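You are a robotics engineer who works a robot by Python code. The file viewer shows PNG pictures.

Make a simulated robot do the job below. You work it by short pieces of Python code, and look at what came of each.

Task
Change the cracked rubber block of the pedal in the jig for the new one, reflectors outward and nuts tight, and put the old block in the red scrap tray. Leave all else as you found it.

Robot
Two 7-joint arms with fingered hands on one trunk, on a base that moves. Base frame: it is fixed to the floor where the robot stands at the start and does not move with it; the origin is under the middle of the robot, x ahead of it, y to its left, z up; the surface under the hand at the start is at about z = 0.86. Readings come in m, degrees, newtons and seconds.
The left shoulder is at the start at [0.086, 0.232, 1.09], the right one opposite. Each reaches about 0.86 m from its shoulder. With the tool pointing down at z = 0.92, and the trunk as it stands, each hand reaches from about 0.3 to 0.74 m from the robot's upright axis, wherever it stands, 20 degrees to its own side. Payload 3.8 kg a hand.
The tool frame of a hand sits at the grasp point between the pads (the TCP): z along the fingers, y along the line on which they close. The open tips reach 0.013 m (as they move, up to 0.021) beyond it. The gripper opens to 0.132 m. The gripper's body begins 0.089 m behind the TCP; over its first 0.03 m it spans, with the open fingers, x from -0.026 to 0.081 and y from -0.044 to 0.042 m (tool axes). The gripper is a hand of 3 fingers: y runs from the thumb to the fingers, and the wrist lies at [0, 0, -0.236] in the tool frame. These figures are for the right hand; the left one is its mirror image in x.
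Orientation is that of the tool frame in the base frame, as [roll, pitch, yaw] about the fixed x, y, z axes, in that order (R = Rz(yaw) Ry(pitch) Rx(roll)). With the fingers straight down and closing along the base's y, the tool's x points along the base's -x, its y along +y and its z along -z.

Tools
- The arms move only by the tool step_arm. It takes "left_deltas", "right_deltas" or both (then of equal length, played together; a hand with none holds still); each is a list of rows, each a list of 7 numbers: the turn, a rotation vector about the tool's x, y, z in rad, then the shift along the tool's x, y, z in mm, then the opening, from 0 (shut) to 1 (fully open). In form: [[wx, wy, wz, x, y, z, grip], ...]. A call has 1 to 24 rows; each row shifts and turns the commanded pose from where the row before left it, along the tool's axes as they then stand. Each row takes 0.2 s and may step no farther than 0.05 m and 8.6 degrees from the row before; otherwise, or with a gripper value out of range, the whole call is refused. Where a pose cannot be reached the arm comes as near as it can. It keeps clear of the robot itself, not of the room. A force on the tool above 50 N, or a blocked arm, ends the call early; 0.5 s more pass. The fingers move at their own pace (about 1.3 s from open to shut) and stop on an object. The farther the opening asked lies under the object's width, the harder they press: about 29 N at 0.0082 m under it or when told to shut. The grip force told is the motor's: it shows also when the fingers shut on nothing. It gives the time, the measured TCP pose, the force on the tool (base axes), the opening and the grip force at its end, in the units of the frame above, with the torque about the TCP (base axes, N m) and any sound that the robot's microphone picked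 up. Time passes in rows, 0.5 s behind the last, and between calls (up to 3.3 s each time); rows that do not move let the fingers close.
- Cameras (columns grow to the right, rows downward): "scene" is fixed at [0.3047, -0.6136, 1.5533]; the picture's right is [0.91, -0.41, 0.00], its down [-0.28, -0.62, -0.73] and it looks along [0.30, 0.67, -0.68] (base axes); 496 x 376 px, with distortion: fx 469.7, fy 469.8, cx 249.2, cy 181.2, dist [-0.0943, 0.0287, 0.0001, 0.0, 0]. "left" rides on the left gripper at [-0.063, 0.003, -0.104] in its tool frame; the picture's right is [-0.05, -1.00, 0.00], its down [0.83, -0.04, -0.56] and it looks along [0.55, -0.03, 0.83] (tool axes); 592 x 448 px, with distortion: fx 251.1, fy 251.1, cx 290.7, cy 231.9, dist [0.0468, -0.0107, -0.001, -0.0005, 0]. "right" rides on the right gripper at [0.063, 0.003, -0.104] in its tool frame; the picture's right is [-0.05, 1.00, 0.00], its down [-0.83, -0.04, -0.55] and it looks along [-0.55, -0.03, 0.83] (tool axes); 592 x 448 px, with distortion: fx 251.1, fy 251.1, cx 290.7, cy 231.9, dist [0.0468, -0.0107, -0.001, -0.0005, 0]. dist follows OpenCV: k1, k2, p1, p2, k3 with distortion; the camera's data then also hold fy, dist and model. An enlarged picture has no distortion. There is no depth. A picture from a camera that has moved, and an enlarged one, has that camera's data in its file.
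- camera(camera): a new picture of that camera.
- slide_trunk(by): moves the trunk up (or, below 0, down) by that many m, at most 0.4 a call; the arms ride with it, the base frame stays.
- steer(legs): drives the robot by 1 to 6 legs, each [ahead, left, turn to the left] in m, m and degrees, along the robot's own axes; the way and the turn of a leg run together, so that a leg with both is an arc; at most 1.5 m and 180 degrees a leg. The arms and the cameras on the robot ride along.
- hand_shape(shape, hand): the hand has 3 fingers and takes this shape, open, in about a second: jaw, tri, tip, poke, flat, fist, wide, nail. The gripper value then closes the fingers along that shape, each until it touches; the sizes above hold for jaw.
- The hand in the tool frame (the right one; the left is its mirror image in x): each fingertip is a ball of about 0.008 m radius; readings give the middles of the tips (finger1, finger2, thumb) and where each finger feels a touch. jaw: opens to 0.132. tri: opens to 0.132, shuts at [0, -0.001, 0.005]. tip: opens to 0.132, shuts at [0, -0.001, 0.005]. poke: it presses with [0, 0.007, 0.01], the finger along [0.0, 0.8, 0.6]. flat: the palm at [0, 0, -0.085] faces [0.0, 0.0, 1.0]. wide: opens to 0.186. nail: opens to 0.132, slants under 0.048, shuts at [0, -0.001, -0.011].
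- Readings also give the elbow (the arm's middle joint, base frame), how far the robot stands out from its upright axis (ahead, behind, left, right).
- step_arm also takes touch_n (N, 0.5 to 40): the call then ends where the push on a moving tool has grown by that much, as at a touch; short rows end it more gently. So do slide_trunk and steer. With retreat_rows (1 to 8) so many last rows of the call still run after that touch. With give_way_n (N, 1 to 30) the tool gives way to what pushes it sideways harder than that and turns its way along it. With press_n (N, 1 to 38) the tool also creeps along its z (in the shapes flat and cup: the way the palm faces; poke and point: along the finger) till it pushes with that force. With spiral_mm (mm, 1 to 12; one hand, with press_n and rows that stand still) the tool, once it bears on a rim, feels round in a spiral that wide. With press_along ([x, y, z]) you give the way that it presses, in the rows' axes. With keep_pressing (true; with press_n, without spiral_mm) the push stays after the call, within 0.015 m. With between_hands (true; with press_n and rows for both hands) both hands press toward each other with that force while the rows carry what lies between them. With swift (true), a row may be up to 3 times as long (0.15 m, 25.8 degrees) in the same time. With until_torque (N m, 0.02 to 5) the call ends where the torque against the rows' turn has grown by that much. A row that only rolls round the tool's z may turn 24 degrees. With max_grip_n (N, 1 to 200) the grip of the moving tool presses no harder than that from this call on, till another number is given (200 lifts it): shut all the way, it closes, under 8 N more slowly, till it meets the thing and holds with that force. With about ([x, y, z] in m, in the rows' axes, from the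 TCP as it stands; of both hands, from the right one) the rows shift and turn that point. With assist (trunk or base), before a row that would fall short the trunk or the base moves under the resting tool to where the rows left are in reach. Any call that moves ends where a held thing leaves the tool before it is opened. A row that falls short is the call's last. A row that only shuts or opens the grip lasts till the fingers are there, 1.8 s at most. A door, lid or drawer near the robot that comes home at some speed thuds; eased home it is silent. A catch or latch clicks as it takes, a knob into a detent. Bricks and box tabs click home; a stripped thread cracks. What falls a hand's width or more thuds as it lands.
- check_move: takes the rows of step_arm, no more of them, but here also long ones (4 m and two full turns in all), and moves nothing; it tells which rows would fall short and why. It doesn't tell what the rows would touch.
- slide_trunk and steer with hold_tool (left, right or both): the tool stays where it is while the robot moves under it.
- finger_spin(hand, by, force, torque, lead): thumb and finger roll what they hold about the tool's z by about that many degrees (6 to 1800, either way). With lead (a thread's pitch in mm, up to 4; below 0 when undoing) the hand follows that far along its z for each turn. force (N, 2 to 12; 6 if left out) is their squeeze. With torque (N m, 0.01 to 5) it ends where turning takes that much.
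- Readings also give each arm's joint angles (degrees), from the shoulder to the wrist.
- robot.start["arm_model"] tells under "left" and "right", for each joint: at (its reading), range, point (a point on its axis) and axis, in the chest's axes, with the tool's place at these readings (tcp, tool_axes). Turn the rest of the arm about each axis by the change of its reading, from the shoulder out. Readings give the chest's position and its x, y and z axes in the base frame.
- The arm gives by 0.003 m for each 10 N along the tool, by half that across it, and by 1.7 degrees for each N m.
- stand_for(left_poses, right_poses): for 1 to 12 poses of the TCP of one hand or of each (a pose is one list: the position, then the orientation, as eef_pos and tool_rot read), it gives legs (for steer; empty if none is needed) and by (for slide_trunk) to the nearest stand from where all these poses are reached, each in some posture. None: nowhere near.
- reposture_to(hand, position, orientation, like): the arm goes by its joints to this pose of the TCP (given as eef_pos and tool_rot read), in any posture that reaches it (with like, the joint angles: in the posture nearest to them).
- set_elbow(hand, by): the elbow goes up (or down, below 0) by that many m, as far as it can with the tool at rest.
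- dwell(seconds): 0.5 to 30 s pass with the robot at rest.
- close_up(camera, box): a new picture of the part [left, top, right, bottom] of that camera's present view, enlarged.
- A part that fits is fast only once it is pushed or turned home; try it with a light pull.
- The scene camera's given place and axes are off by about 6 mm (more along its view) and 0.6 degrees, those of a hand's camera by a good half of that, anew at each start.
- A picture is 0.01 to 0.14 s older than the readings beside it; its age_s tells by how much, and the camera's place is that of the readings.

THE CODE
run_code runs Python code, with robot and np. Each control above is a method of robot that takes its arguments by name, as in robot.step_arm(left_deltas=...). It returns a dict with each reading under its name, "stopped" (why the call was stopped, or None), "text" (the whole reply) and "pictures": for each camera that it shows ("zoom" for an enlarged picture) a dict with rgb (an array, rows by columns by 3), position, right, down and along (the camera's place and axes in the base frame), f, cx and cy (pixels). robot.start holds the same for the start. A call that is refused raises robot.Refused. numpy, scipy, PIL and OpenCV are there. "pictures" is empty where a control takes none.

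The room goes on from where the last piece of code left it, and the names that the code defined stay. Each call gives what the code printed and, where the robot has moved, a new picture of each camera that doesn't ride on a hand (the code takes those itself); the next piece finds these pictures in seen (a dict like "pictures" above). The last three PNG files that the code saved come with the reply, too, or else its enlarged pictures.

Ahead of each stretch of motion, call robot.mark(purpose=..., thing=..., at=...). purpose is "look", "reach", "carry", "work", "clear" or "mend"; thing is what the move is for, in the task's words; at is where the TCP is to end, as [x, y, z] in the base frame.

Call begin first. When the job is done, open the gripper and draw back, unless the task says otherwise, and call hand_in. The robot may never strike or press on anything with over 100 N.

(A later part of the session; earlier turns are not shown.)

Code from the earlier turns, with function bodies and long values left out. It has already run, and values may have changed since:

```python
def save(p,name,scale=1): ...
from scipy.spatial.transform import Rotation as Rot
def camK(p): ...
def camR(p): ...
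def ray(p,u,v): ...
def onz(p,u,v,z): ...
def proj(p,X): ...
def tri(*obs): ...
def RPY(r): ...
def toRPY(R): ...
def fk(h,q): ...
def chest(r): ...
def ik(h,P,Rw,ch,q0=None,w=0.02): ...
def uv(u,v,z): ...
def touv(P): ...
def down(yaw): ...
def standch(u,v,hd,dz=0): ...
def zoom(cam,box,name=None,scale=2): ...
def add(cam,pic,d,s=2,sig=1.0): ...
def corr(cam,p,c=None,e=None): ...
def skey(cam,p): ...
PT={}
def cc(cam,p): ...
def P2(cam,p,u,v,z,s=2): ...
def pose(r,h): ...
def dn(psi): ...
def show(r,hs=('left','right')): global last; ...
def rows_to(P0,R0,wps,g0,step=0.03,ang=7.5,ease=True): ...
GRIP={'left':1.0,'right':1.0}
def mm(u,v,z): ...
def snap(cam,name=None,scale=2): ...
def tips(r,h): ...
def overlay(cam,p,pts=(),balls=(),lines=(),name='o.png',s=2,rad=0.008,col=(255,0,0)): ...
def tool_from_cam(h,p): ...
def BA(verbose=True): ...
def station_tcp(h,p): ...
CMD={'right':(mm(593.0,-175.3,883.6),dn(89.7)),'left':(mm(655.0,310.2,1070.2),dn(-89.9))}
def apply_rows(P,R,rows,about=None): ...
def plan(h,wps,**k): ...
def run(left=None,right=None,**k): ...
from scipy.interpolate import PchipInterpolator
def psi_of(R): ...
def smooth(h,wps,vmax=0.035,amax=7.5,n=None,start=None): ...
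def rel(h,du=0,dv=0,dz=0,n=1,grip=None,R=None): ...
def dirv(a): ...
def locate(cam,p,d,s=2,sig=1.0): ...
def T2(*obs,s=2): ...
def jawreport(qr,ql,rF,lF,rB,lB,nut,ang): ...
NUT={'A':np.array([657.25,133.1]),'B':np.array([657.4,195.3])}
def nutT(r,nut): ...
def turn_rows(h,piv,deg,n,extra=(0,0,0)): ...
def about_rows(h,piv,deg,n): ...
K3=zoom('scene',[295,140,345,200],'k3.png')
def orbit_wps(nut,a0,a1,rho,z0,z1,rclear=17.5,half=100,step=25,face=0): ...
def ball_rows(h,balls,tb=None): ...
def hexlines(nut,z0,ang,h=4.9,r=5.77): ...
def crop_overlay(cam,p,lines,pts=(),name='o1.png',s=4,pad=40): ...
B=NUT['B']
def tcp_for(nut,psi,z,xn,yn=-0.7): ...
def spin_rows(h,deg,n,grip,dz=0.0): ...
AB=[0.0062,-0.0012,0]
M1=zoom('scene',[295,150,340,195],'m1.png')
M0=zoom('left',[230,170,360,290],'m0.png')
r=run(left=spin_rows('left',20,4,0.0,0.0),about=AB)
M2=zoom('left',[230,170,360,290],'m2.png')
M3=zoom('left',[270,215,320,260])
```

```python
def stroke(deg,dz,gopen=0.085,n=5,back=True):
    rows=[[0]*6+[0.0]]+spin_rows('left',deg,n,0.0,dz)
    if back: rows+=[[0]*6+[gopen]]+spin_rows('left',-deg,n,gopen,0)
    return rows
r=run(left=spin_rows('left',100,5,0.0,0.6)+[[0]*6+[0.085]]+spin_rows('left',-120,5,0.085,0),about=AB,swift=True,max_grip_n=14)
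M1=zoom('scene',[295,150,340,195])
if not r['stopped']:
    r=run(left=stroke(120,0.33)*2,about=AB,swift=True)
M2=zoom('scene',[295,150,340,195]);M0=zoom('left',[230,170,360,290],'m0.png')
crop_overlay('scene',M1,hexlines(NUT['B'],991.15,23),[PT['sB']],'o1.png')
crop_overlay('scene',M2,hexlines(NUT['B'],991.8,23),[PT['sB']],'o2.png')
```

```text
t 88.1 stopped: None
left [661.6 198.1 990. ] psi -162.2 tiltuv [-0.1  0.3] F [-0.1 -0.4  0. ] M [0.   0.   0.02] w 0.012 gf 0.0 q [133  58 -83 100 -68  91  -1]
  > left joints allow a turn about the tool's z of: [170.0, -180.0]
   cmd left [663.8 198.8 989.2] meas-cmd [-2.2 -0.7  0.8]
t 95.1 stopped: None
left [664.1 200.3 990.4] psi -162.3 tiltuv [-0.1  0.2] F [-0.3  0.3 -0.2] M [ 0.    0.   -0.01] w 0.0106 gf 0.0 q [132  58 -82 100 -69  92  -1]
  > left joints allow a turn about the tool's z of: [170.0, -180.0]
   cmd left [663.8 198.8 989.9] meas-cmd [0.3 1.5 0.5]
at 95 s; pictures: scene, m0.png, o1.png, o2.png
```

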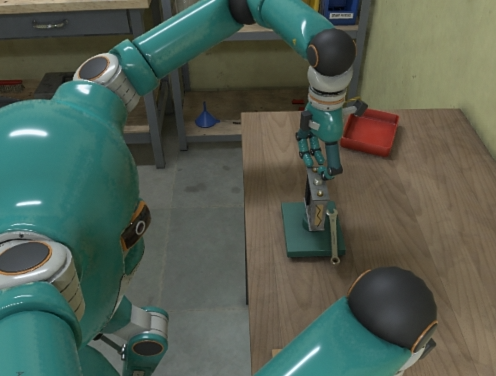

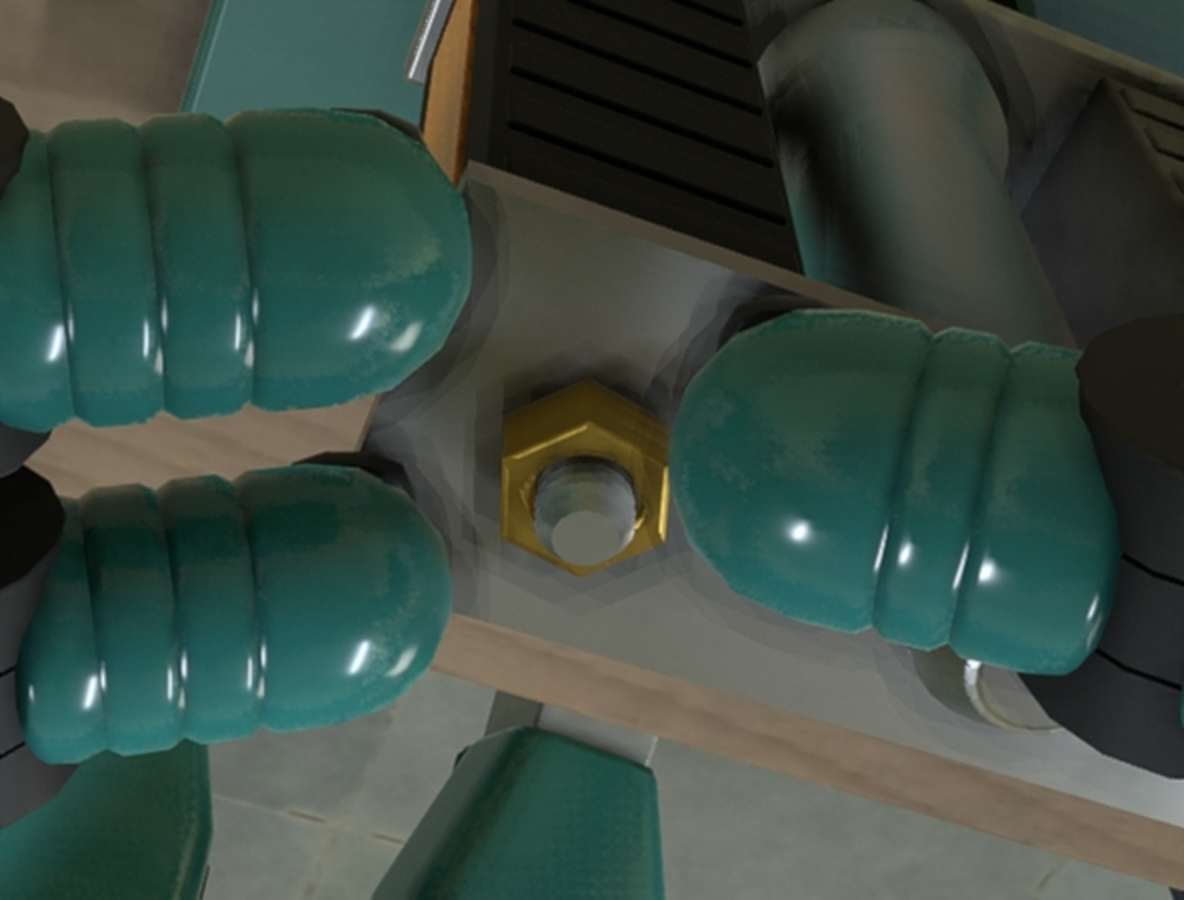

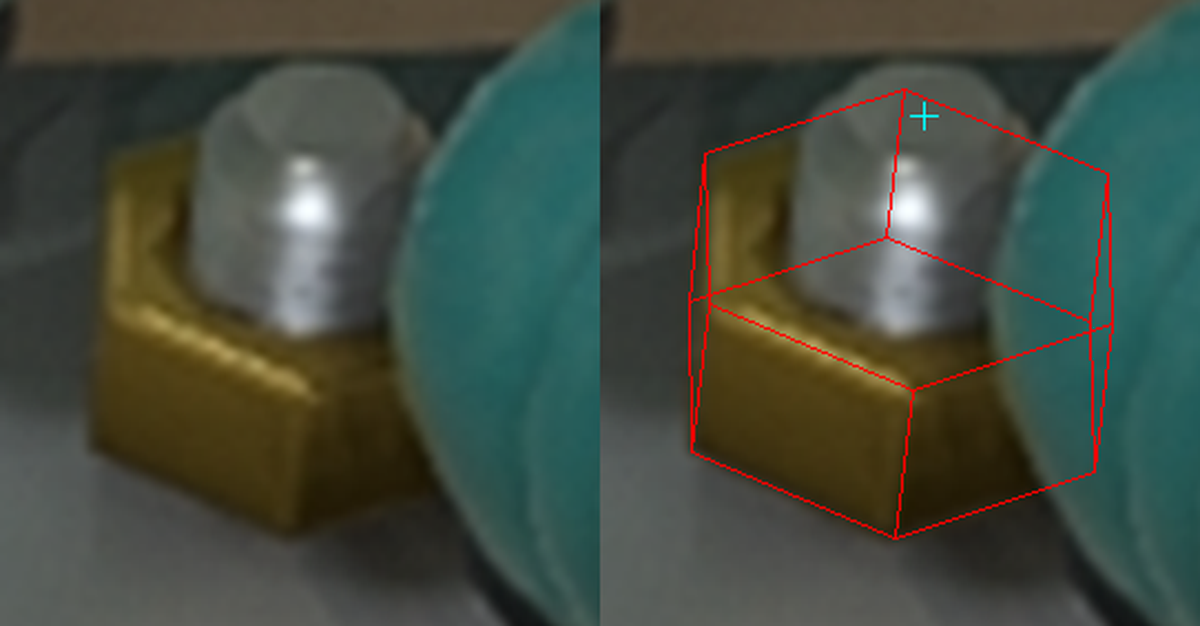

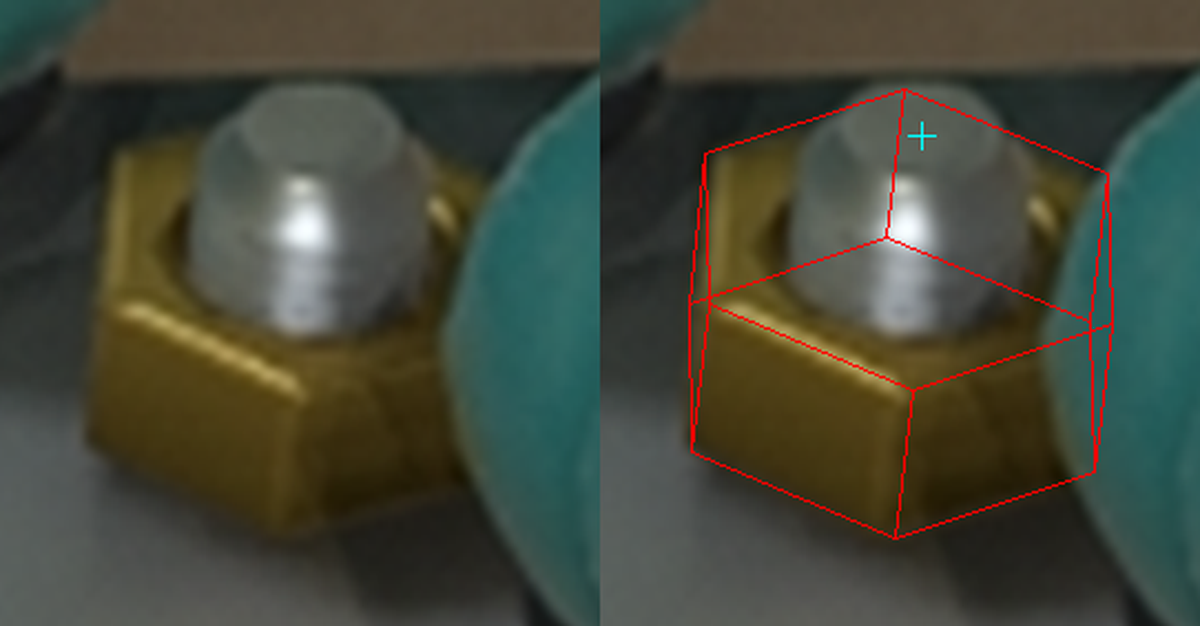

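```python
def nut_height(nut,ang=23,pic=None):
    """fit the height of the nut's underside from the brass outline in a scene enlargement"""
    p=pic or zoom('scene',[295,150,340,195]);q=cc('scene',p)
    im=p['rgb'].astype(float);m=(im[...,0]-im[...,2])/(im[...,0]+im[...,2]+8)
    m=np.clip((m-0.22)/0.2,0,1)
    vs=[np.array(nut)+5.6*dirv(ang+60*k) for k in range(6)];k=int(np.argmin([v@dirv(78) for v in vs]))
    a,b=vs[k],vs[k-1];best=[]
    from scipy.ndimage import map_coordinates
    zs=np.arange(988,1003,0.05);ts=np.linspace(0.1,0.8,8)
    prof=np.array([map_coordinates(m,proj(q,[mm(*(a+(b-a)*t),z_) for t in ts])[:,::-1].T,order=1).mean() for z_ in zs])
    i=np.argmax(prof>0.5)
    return round(float(zs[i]-990.6),2),p
print(nut_height(B,pic=K3)[0],nut_height(B,pic=M1)[0],nut_height(B,pic=M2)[0])
for i in range(4):
    r=run(left=stroke(120,0.333)*2,about=AB,swift=True)
    h,M2=nut_height(B);print('height',h)
    if r['stopped']: break
crop_overlay('scene',M2,hexlines(NUT['B'],990.6+h,23),[PT['sB']],'o2.png');M0=zoom('left',[230,170,360,290],'m0.png')
```

```text
0.05 0.6 1.15
t 102.8 stopped: None
left [663.7 199.5 992. ] psi -162.1 tiltuv [-0.3  0.1] F [-0.   0.1  0.5] M [ 0.01 -0.03 -0.03] w 0.0108 gf 0.1 q [132  58 -82 100 -69  92  -1]
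  > left joints allow a turn about the tool's z of: [170.0, -180.0]
   cmd left [663.8 198.8 990.5] meas-cmd [-0.   0.7  1.5]
height 1.8
t 110.5 stopped: None
left [662.2 198.6 991.1] psi -162.1 tiltuv [0.  0.2] F [0.4 0.2 0.5] M [-0.01 -0.    0.04] w 0.0112 gf 0.0 q [132  58 -81 100 -69  92   0]
  > left joints allow a turn about the tool's z of: [170.0, -180.0]
   cmd left [663.8 198.8 991.2] meas-cmd [-1.5 -0.1 -0.1]
height 2.55
t 118.2 stopped: None
left [662.7 199.1 991.8] psi -162.0 tiltuv [-0.1  0.1] F [ 0.4 -0.2 -1.3] M [-0.02  0.   -0.03] w 0.0109 gf 0.1 q [133  58 -82 100 -68  92  -1]
  > left joints allow a turn about the tool's z of: [170.0, -180.0]
   cmd left [663.8 198.8 991.9] meas-cmd [-1.1  0.3 -0.1]
height 3.25
t 126.1 stopped: None
left [663.4 198.6 993.8] psi -162.2 tiltuv [-0.2  0.2] F [-1.   0.2 -0.6] M [0.01 0.   0.  ] w 0.0109 gf 0.1 q [132  58 -80 100 -69  93  -1]
  > left joints allow a turn about the tool's z of: [170.0, -180.0]
   cmd left [663.8 198.8 992.5] meas-cmd [-0.3 -0.2  1.3]
height 3.9
at 126 s; pictures: scene, o2.png, m0.png
```

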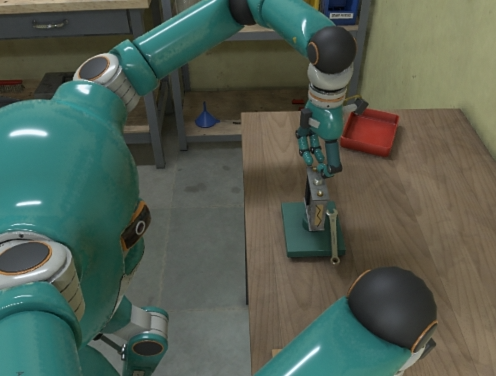

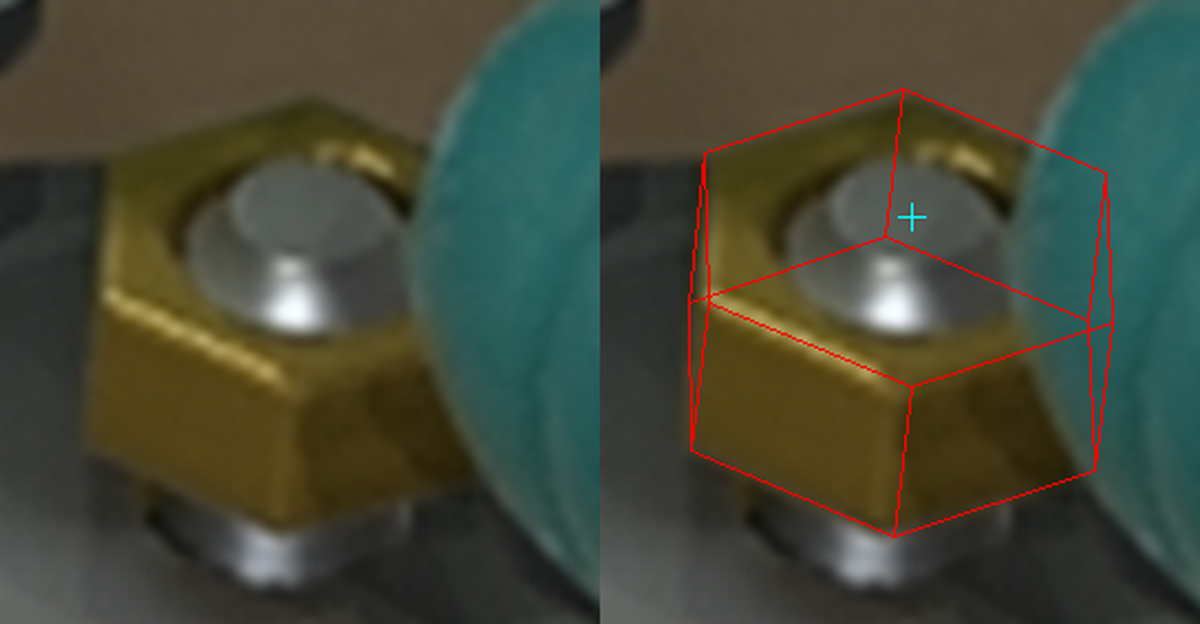

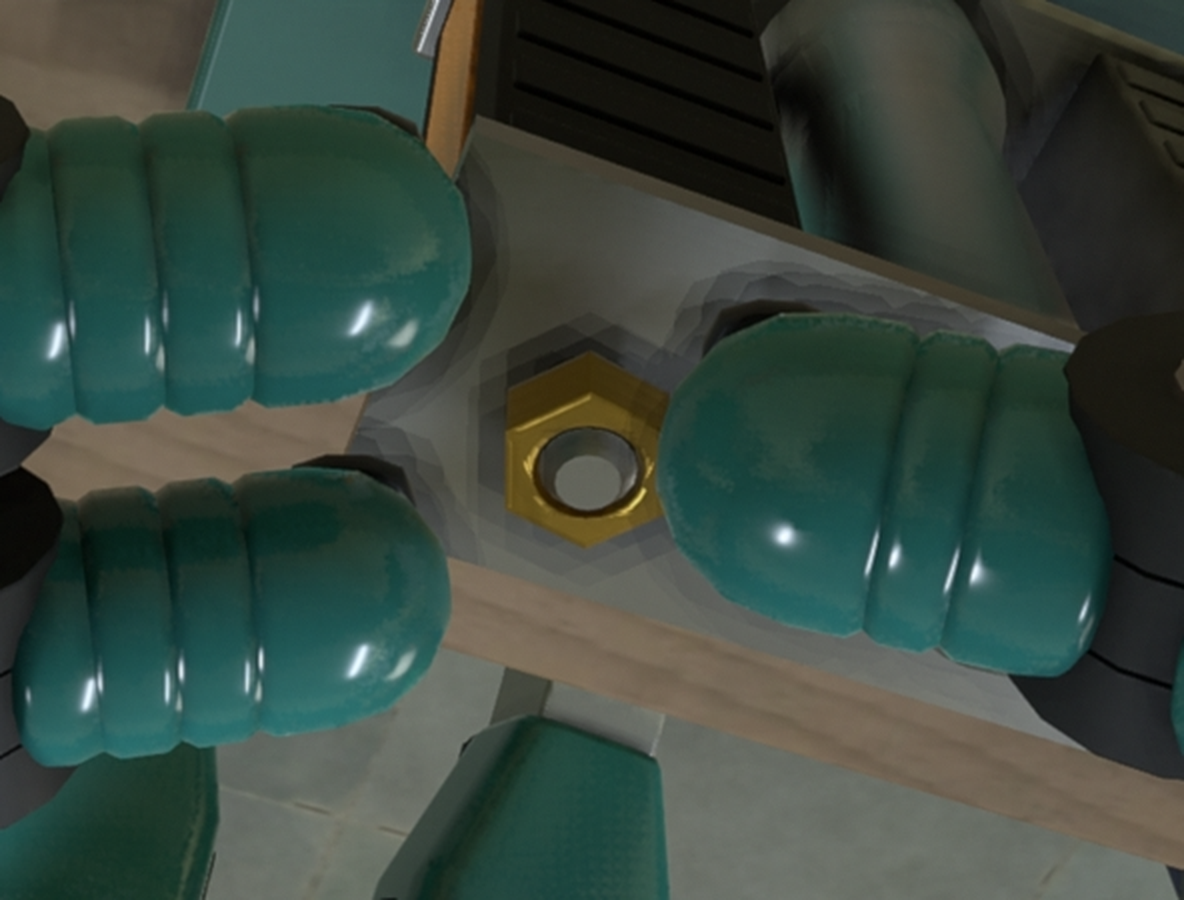

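```python
for i in range(2):
    r=run(left=stroke(120,0.25)*2,about=AB,swift=True)
    h2,M2=nut_height(B);print('height',h2)
    if r['stopped'] or abs(h2-h-0.667)>0.25: break
    h=h2
crop_overlay('scene',M2,hexlines(NUT['B'],990.6+h2,23),[PT['sB']],'o2.png');M0=zoom('left',[230,170,360,290],'m0.png')
```

```text
t 134.0 stopped: None
left [662.5 198.1 993. ] psi -162.0 tiltuv [-0.3  0.1] F [ 0.5 -0.9  0. ] M [-0.02 -0.01  0.  ] w 0.0111 gf 0.0 q [131  58 -80 100 -69  93   0]
  > left joints allow a turn about the tool's z of: [170.0, -180.0]
   cmd left [663.8 198.8 993. ] meas-cmd [-1.3 -0.7 -0. ]
height 3.7
at 134 s; pictures: scene, o2.png, m0.png
```

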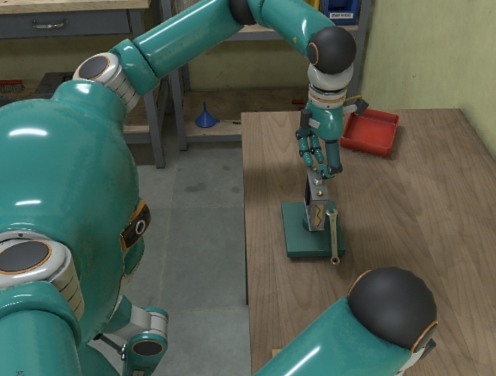

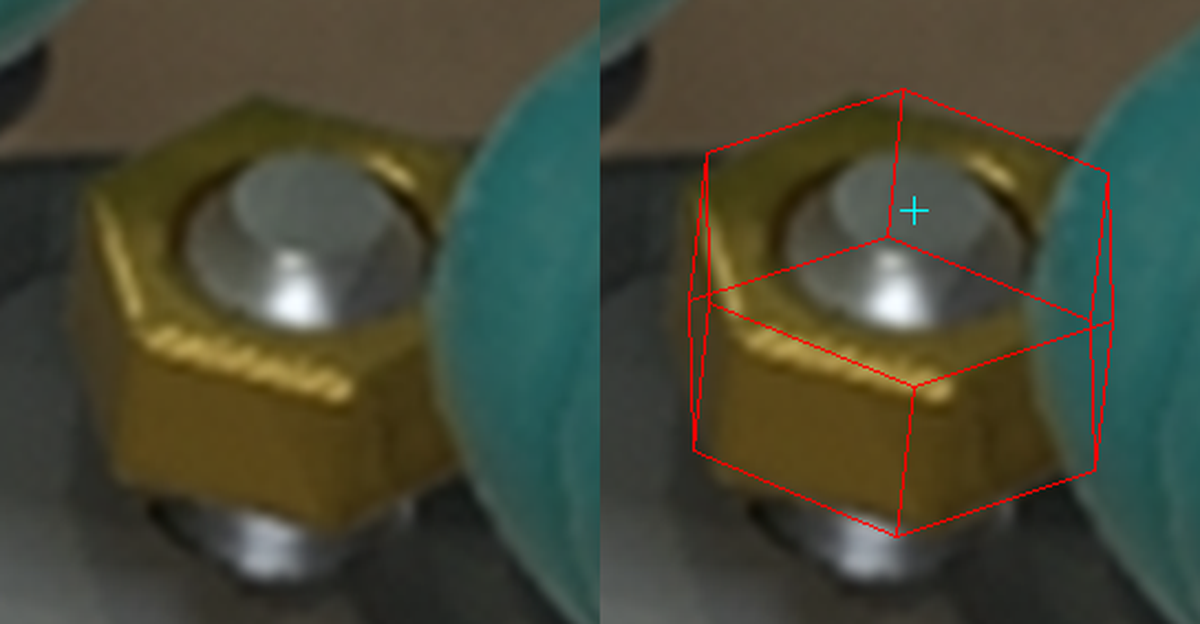

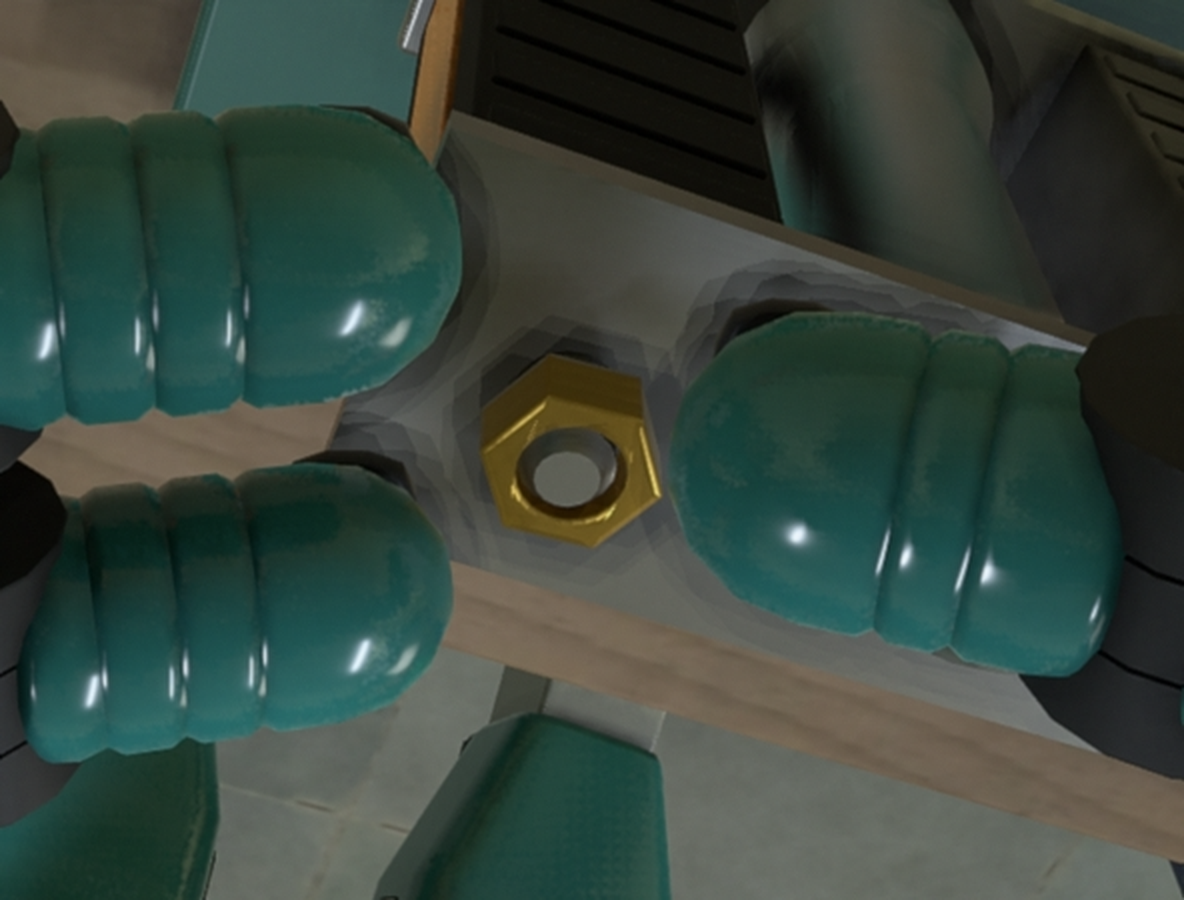

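```python
robot.mark(purpose='carry',thing='nut off the stud',at=list(tcp_for(B,-147,1004,6)))
r=run(left=spin_rows('left',15,2,0.085,-0.8),about=AB)
r=run(left=[[0]*6+[0.0]]*2,max_grip_n=8)
print(r['left_fingertips'])
M0=zoom('left',[230,170,360,290],'m0.png')
r=run(left=rel('left',0,0,10,5),touch_n=3)
print(r['left_fingertips'])
M1=zoom('scene',[295,145,340,190],'m1.png');M2=zoom('left',[230,170,360,290],'m2.png')
```

```text
t 134.9 stopped: None
left [662.3 200.  994. ] psi -146.9 tiltuv [-0.1  0.2] F [ 0.3 -0.9 -0.4] M [0.02 0.02 0.01] w 0.0111 gf 0.0 q [132  58 -81 100 -68  92  15]
  > left joints allow a turn about the tool's z of: [190.0, -180.0]
   cmd left [662.8 200.1 992.2] meas-cmd [-0.5 -0.1  1.8]
t 136.1 stopped: None
left [662.4 199.9 994.3] psi -147.0 tiltuv [-0.1  0.2] F [ 0.5 -1.   1. ] M [0.   0.   0.02] w 0.0011 gf 7.7 q [132  58 -81 100 -68  92  14]
  > left_mean force: [0.25, -0.38, 0.46]
  > left_touch: [-, [0.0074, 0.0051, -0.0038], [0.0054, -0.0047, -0.0026]]
  > right_mean force: [0.1, -0.04, -0.33]
  > left joints allow a turn about the tool's z of: [190.0, -180.0]
   cmd left [662.8 200.1 992.2] meas-cmd [-0.4 -0.2  2.1]
[[-0.0116, 0.0043, -0.0131], [0.0116, 0.0096, -0.0102], [0.0001, -0.0113, -0.0107]]
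t 137.5 stopped: None
left [ 663.3  200.2 1004.6] psi -147.0 tiltuv [-0.2  0.1] F [-0.3  0.3  0.3] M [-0.01 -0.06  0.  ] w 0.0005 gf 8.5 q [133  58 -81  99 -68  93  14]
  > left_touch: [-, [0.007, 0.005, -0.0029], [0.0048, -0.0045, -0.0032]]
  > left joints allow a turn about the tool's z of: [190.0, -180.0]
   cmd left [ 662.8  200.1 1002.2] meas-cmd [0.5 0.1 2.4]
[[-0.0116, 0.0043, -0.0131], [0.0116, 0.0096, -0.0102], [0.0001, -0.0113, -0.0107]]
at 138 s; pictures: scene, m0.png, m1.png, m2.png
```

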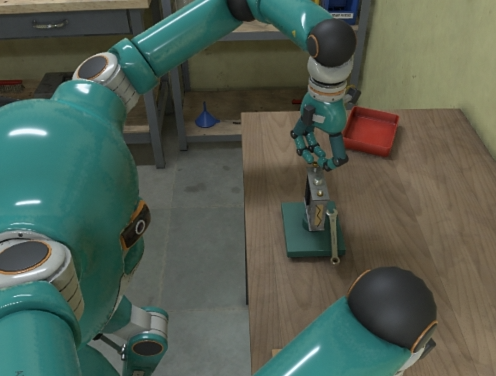

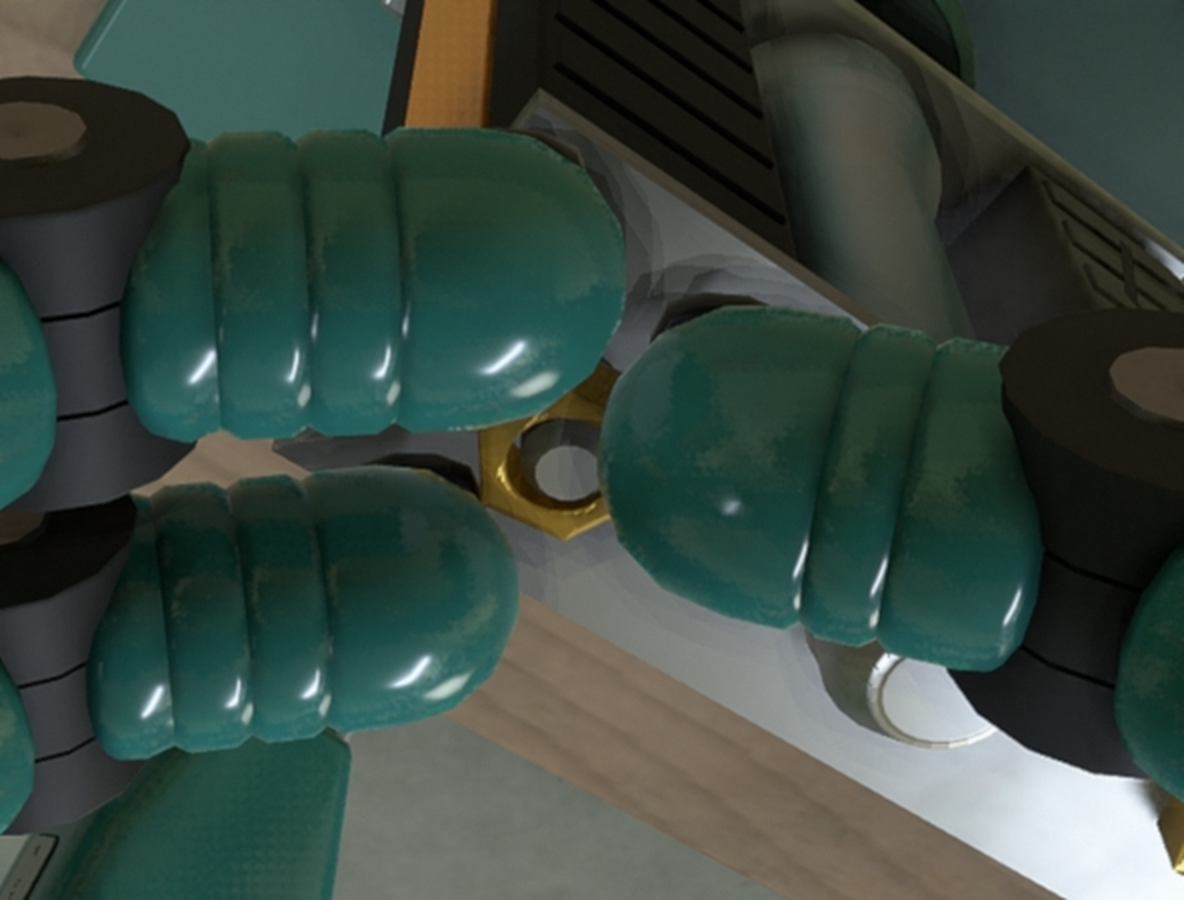

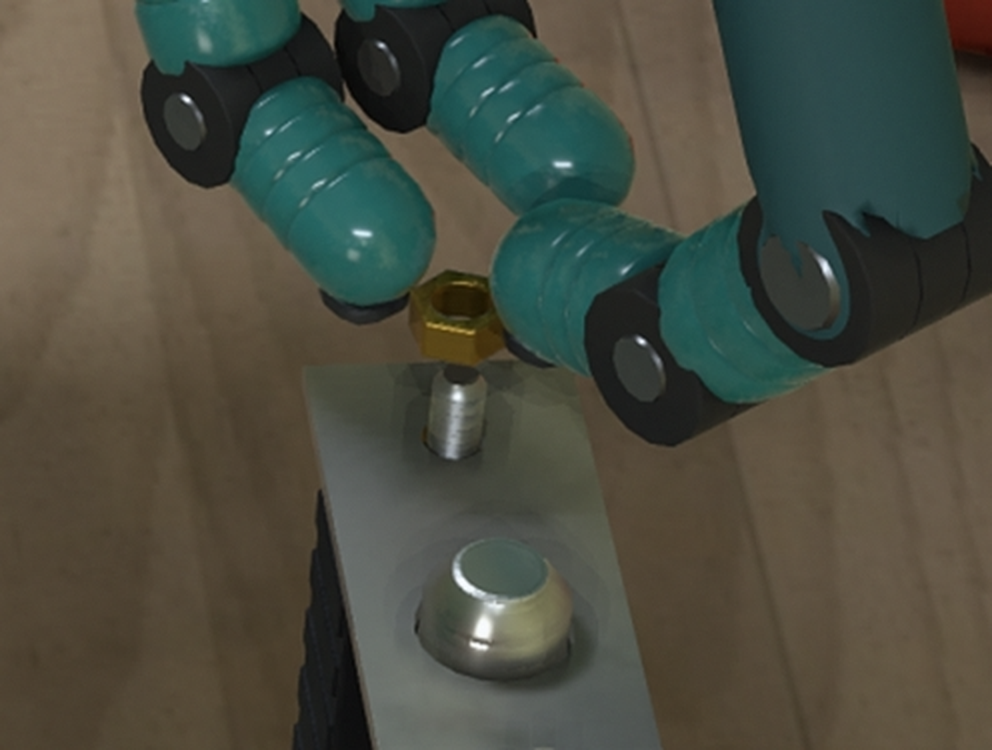

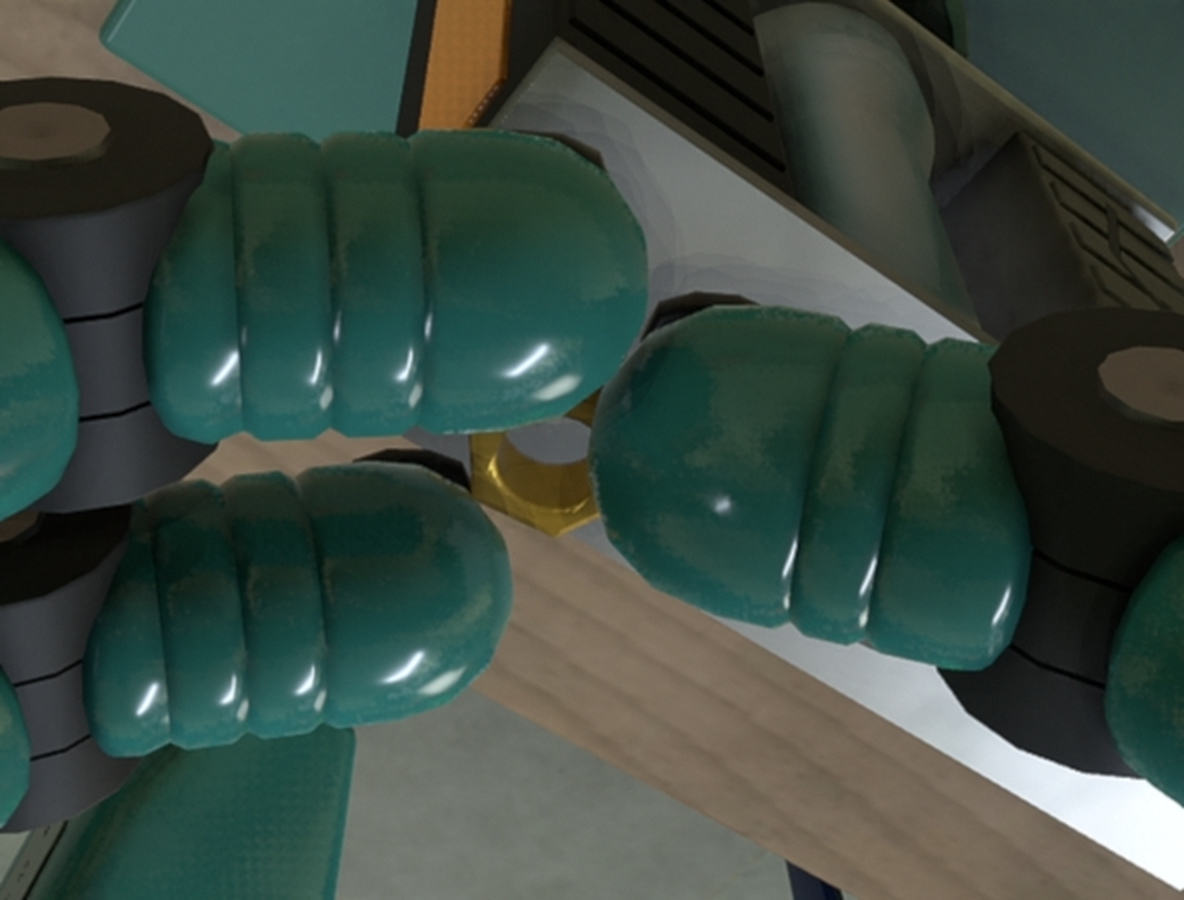

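```python
CMD['left']=(CMD['left'][0]+np.array([0,0,0.0018]),CMD['left'][1])
SPB=np.array([625.,300.])
t=touv(tcp_for(SPB,-150,866,6))*1000
robot.mark(purpose='carry',thing='nut to the table',at=list(tcp_for(SPB,-150,858.5,6)))
r=run(left=smooth('left',[(660,215,1011,-147,0),(640,285,985,-149,0),(t[0],t[1],900,-150,0),(t[0],t[1],864,-150,0)],vmax=0.025))
M0=zoom('left',[230,170,360,290],'m0.png')
if not r['stopped']:
    P0,R0=CMD['left']
    r=run(left=rel('left',0,0,-9,7),touch_n=1.8)
    CMD['left']=(np.r_[P0[:2],r['left_eef_pos'][2]],R0)
M1=zoom('left',[230,170,360,290],'m1.png')
```

```text
t 140.4 stopped: None
left [626.9 303.3 864.5] psi -150.2 tiltuv [-0.2  0.2] F [ 0.1 -0.7  0.2] M [0.01 0.01 0.  ] w 0.0006 gf 7.6 q [118  76 -87 120 -81  79   9]
  > left_touch: [-, [0.007, 0.0055, -0.0025], [0.0048, -0.0052, -0.003]]
  > left joints allow a turn about the tool's z of: [180.0, -160.0]
   cmd left [629.8 303.6 864. ] meas-cmd [-2.9 -0.3  0.5]
t 141.9 stopped: stopped in row 5 (left hand): the force on the tool changed by as much as was asked; the commanded pose now lies on the row's line, as far along as the tool got
left [628.6 304.  859.9] psi -150.2 tiltuv [-0.2  0.2] F [ 0.2 -0.3 -0.6] M [-0.02  0.   -0.04] w 0.0013 gf 8.4 q [116  75 -87 120 -82  79   9]
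  > left_touch: [-, [0.0066, 0.0036, -0.003], [0.0051, -0.0047, -0.0036]]
  > left joints allow a turn about the tool's z of: [180.0, -160.0]
  > stopped in row 5 (left hand): the force on the tool changed by as much as was asked; the commanded pose now lies on the row's line, as far along as the tool got
at 142 s; pictures: scene, m0.png, m1.png
```

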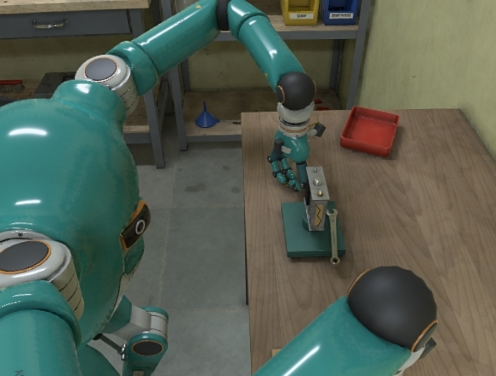

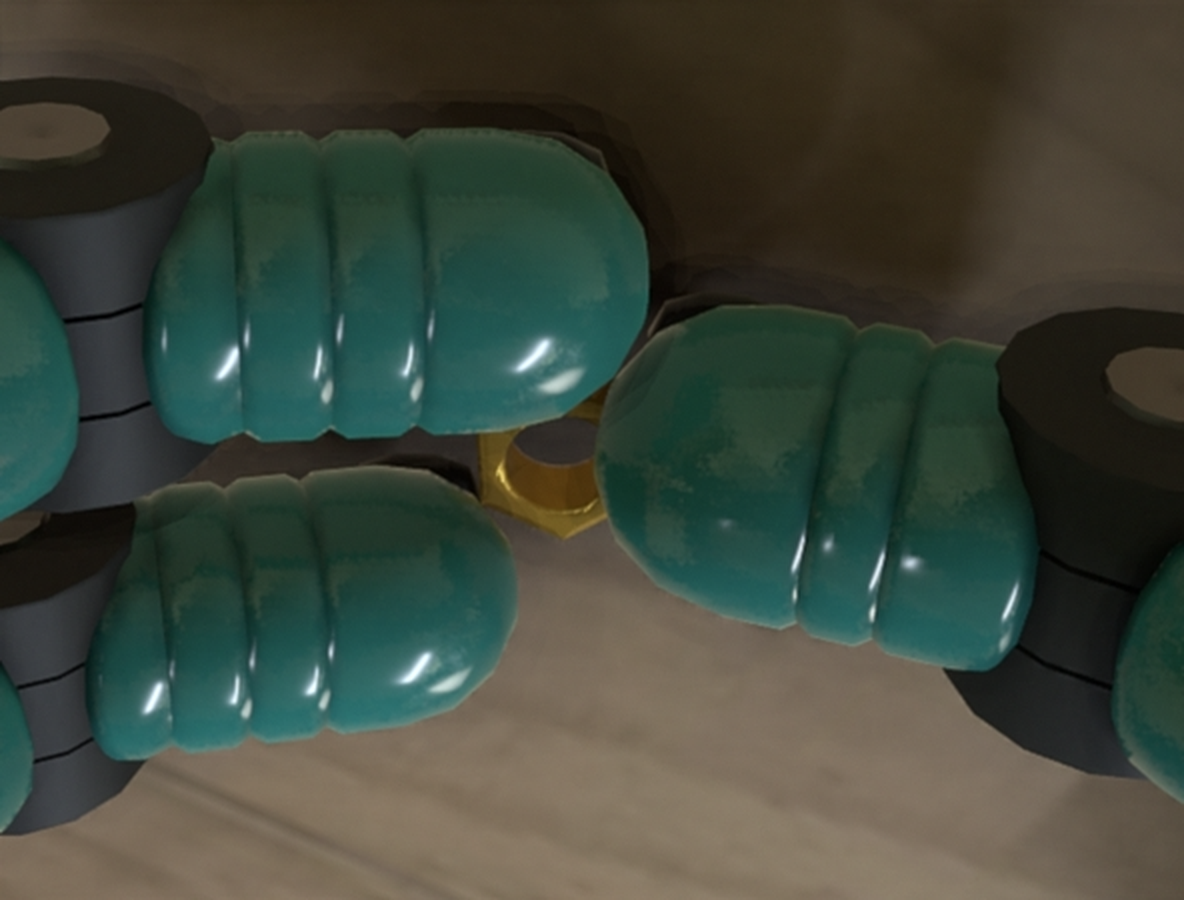

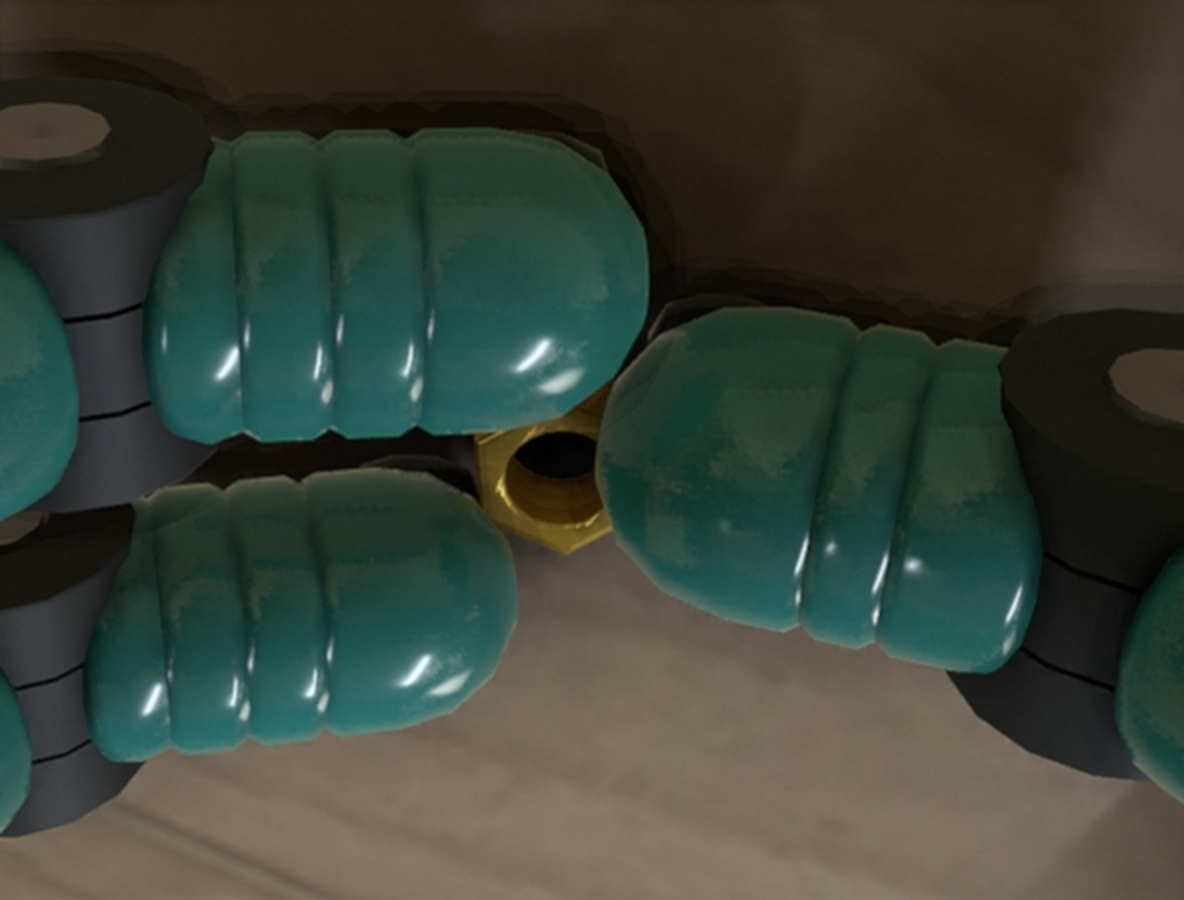

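```python
def smooth(h,wps,vmax=0.035,amax=7.5,n=None,start=None,swift=False,g0=None):
    P0,R0=CMD[h] if start is None else start;ps0=psi_of(R0)
    ps0+=360*round((wps[0][3]-ps0)/360)
    tilt=lambda R,ps:Rot.from_matrix(dn(ps).T@R).as_rotvec()
    K=[np.r_[touv(P0)*1000,ps0,GRIP[h] if g0 is None else g0,tilt(R0,ps0)]]+[np.r_[w[:5],tilt(w[5],w[3]) if len(w)>5 else np.zeros(3)] for w in wps];K=np.array(K,float)
    d=np.maximum.reduce([np.linalg.norm(np.diff(K[:,:3],axis=0),axis=1)/(vmax*1000),np.hypot(np.abs(np.diff(K[:,3])),np.degrees(np.linalg.norm(np.diff(K[:,5:],axis=0),axis=1)))/amax,np.full(len(K)-1,1e-3)])
    s=np.r_[0,np.cumsum(d)];f=PchipInterpolator(s,K)
    N=n or max(2,int(np.ceil(s[-1]*1.25))+1);k3=3 if swift else 1
    while True:
        t=np.linspace(0,1,N+1)[1:];a=0.2
        e=np.where(t<a,t*t/(2*a),np.where(t>1-a,1-a-(1-t)**2/(2*a),t-a/2))/(1-a)
        out=[];Pc,Rc=P0,R0
        for k in f(e*s[-1]):
            P=mm(*k[:3]);R=dn(k[3])@Rot.from_rotvec(k[5:]).as_matrix()
            out.append([float(x) for x in np.r_[Rot.from_matrix(Rc.T@R).as_rotvec(),Rc.T@(P-Pc)*1000,np.clip(k[4],0,1)]]);Pc,Rc=P,R
        o=np.array(out)
        if np.linalg.norm(o[:,3:6],axis=1).max()<49*k3 and np.degrees(np.linalg.norm(o[:,:3],axis=1)).max()<8.5*k3: return out
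        N+=1
A=NUT['A']
robot.mark(purpose='clear',thing='nut on the table',at=list(CMD['left'][0]+np.array([0,0,0.02])))
r=run(left=[[0]*6+[0.09]]+rel('left',0,0,14,2,grip=0.09))
NB1=zoom('left',[230,150,360,270],'m0.png')
t=touv(tcp_for(A,-333,996,6.2,-1.2))*1000
rows=smooth('left',[(630,298,935,-160,0.09),(640,250,1012,-235,0.09),(t[0],t[1]+12,1014,-322,0.085),(t[0],t[1],996,-333,0.085)],vmax=0.035,amax=16,swift=True)
print(len(rows),robot.check_move(left_deltas=rows)['text'])
```

```text
t 143.5 stopped: None
left [628.  304.9 874.6] psi -150.2 tiltuv [-0.1  0.3] F [-0.2 -0.9 -0.4] M [ 0.    0.   -0.03] w 0.0112 gf 0.1 q [117  76 -86 120 -80  80   9]
  > left joints allow a turn about the tool's z of: [180.0, -160.0]
   cmd left [629.8 303.6 873.9] meas-cmd [-1.8  1.3  0.7]
17 every row is in reach
left fingertips at the last pose, as now bent (base frame): [[0.64, -0.147, 1.007], [0.664, -0.145, 1.007], [0.65, -0.117, 1.008]]
at 144 s; pictures: scene, m0.png
```

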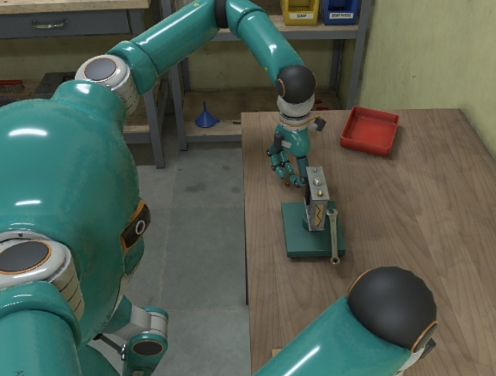

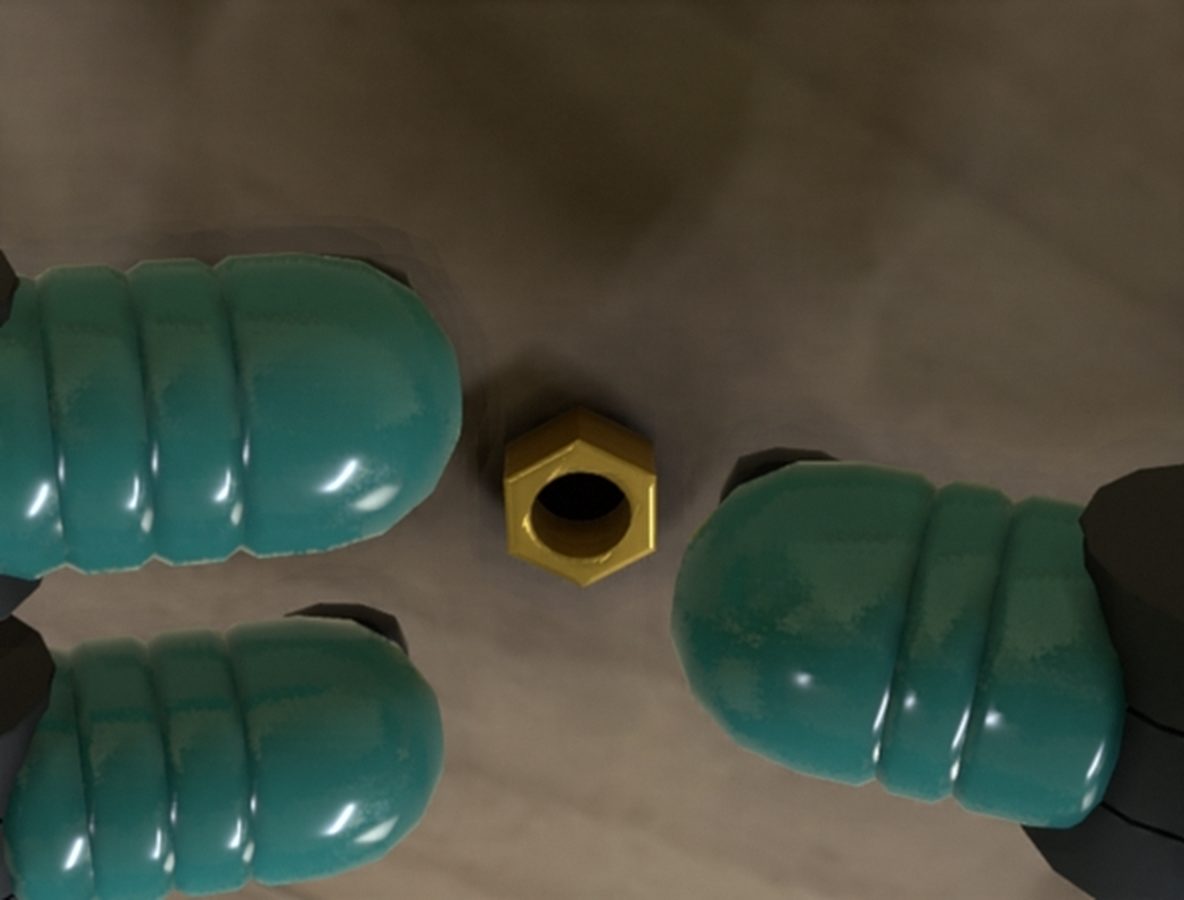

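```python
def hexfit(cam,p,px,z):
    h=np.array([P2(cam,p,u,v,z)[:2] for u,v in px]);c=h.mean(0);d=h-c
    a=np.degrees(np.angle(np.exp(6j*np.arctan2(d[:,1],d[:,0])).mean()))/6
    print('hex centre',c.round(2),'angle',round(a%60,1),'r',np.linalg.norm(d,axis=1).round(2));return c,a%60
LAYB=hexfit('left',NB1,[(579,440),(656,473),(655,550),(584,586),(508,555),(504,480)],0.8637)
print(touv(tool_from_cam('left',NB1)[0]))
CMD['left']=(mm(628.5,304.2,874.3),CMD['left'][1])
robot.mark(purpose='reach',thing='nut over the cracked block',at=list(tcp_for(A,-333,989,6.2,-1.2)))
rows=smooth('left',[(630,298,935,-160,0.09),(640,250,1012,-235,0.09),(t[0],t[1]+12,1014,-322,0.085),(t[0],t[1],995,-333,0.085)],vmax=0.035,amax=16,swift=True)
r=run(left=rows+[[0]*6+[0.085]],swift=True)
M0=zoom('left',[230,170,360,290],'m0.png');M1=zoom('scene',[295,160,340,205],'m1.png')
```

```text
hex centre [622.5 301.6] angle 35.0 r [5.76 5.95 5.79 5.74 5.92 5.82]
[0.6286 0.3067 0.8732]
t 147.3 stopped: None
left [652.7 127.4 993.3] psi 26.9 tiltuv [0.  0.4] F [ 0.5 -0.9 -0.4] M [ 0.02 -0.03  0.03] w 0.0112 gf 0.1 q [ 124   44  -65   94  -77  102 -162]
  > left joints allow a turn about the tool's z of: [10.0, -360.0]
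   cmd left [652.3 129.2 995. ] meas-cmd [ 0.4 -1.8 -1.7]
at 147 s; pictures: scene, m0.png, m1.png
```

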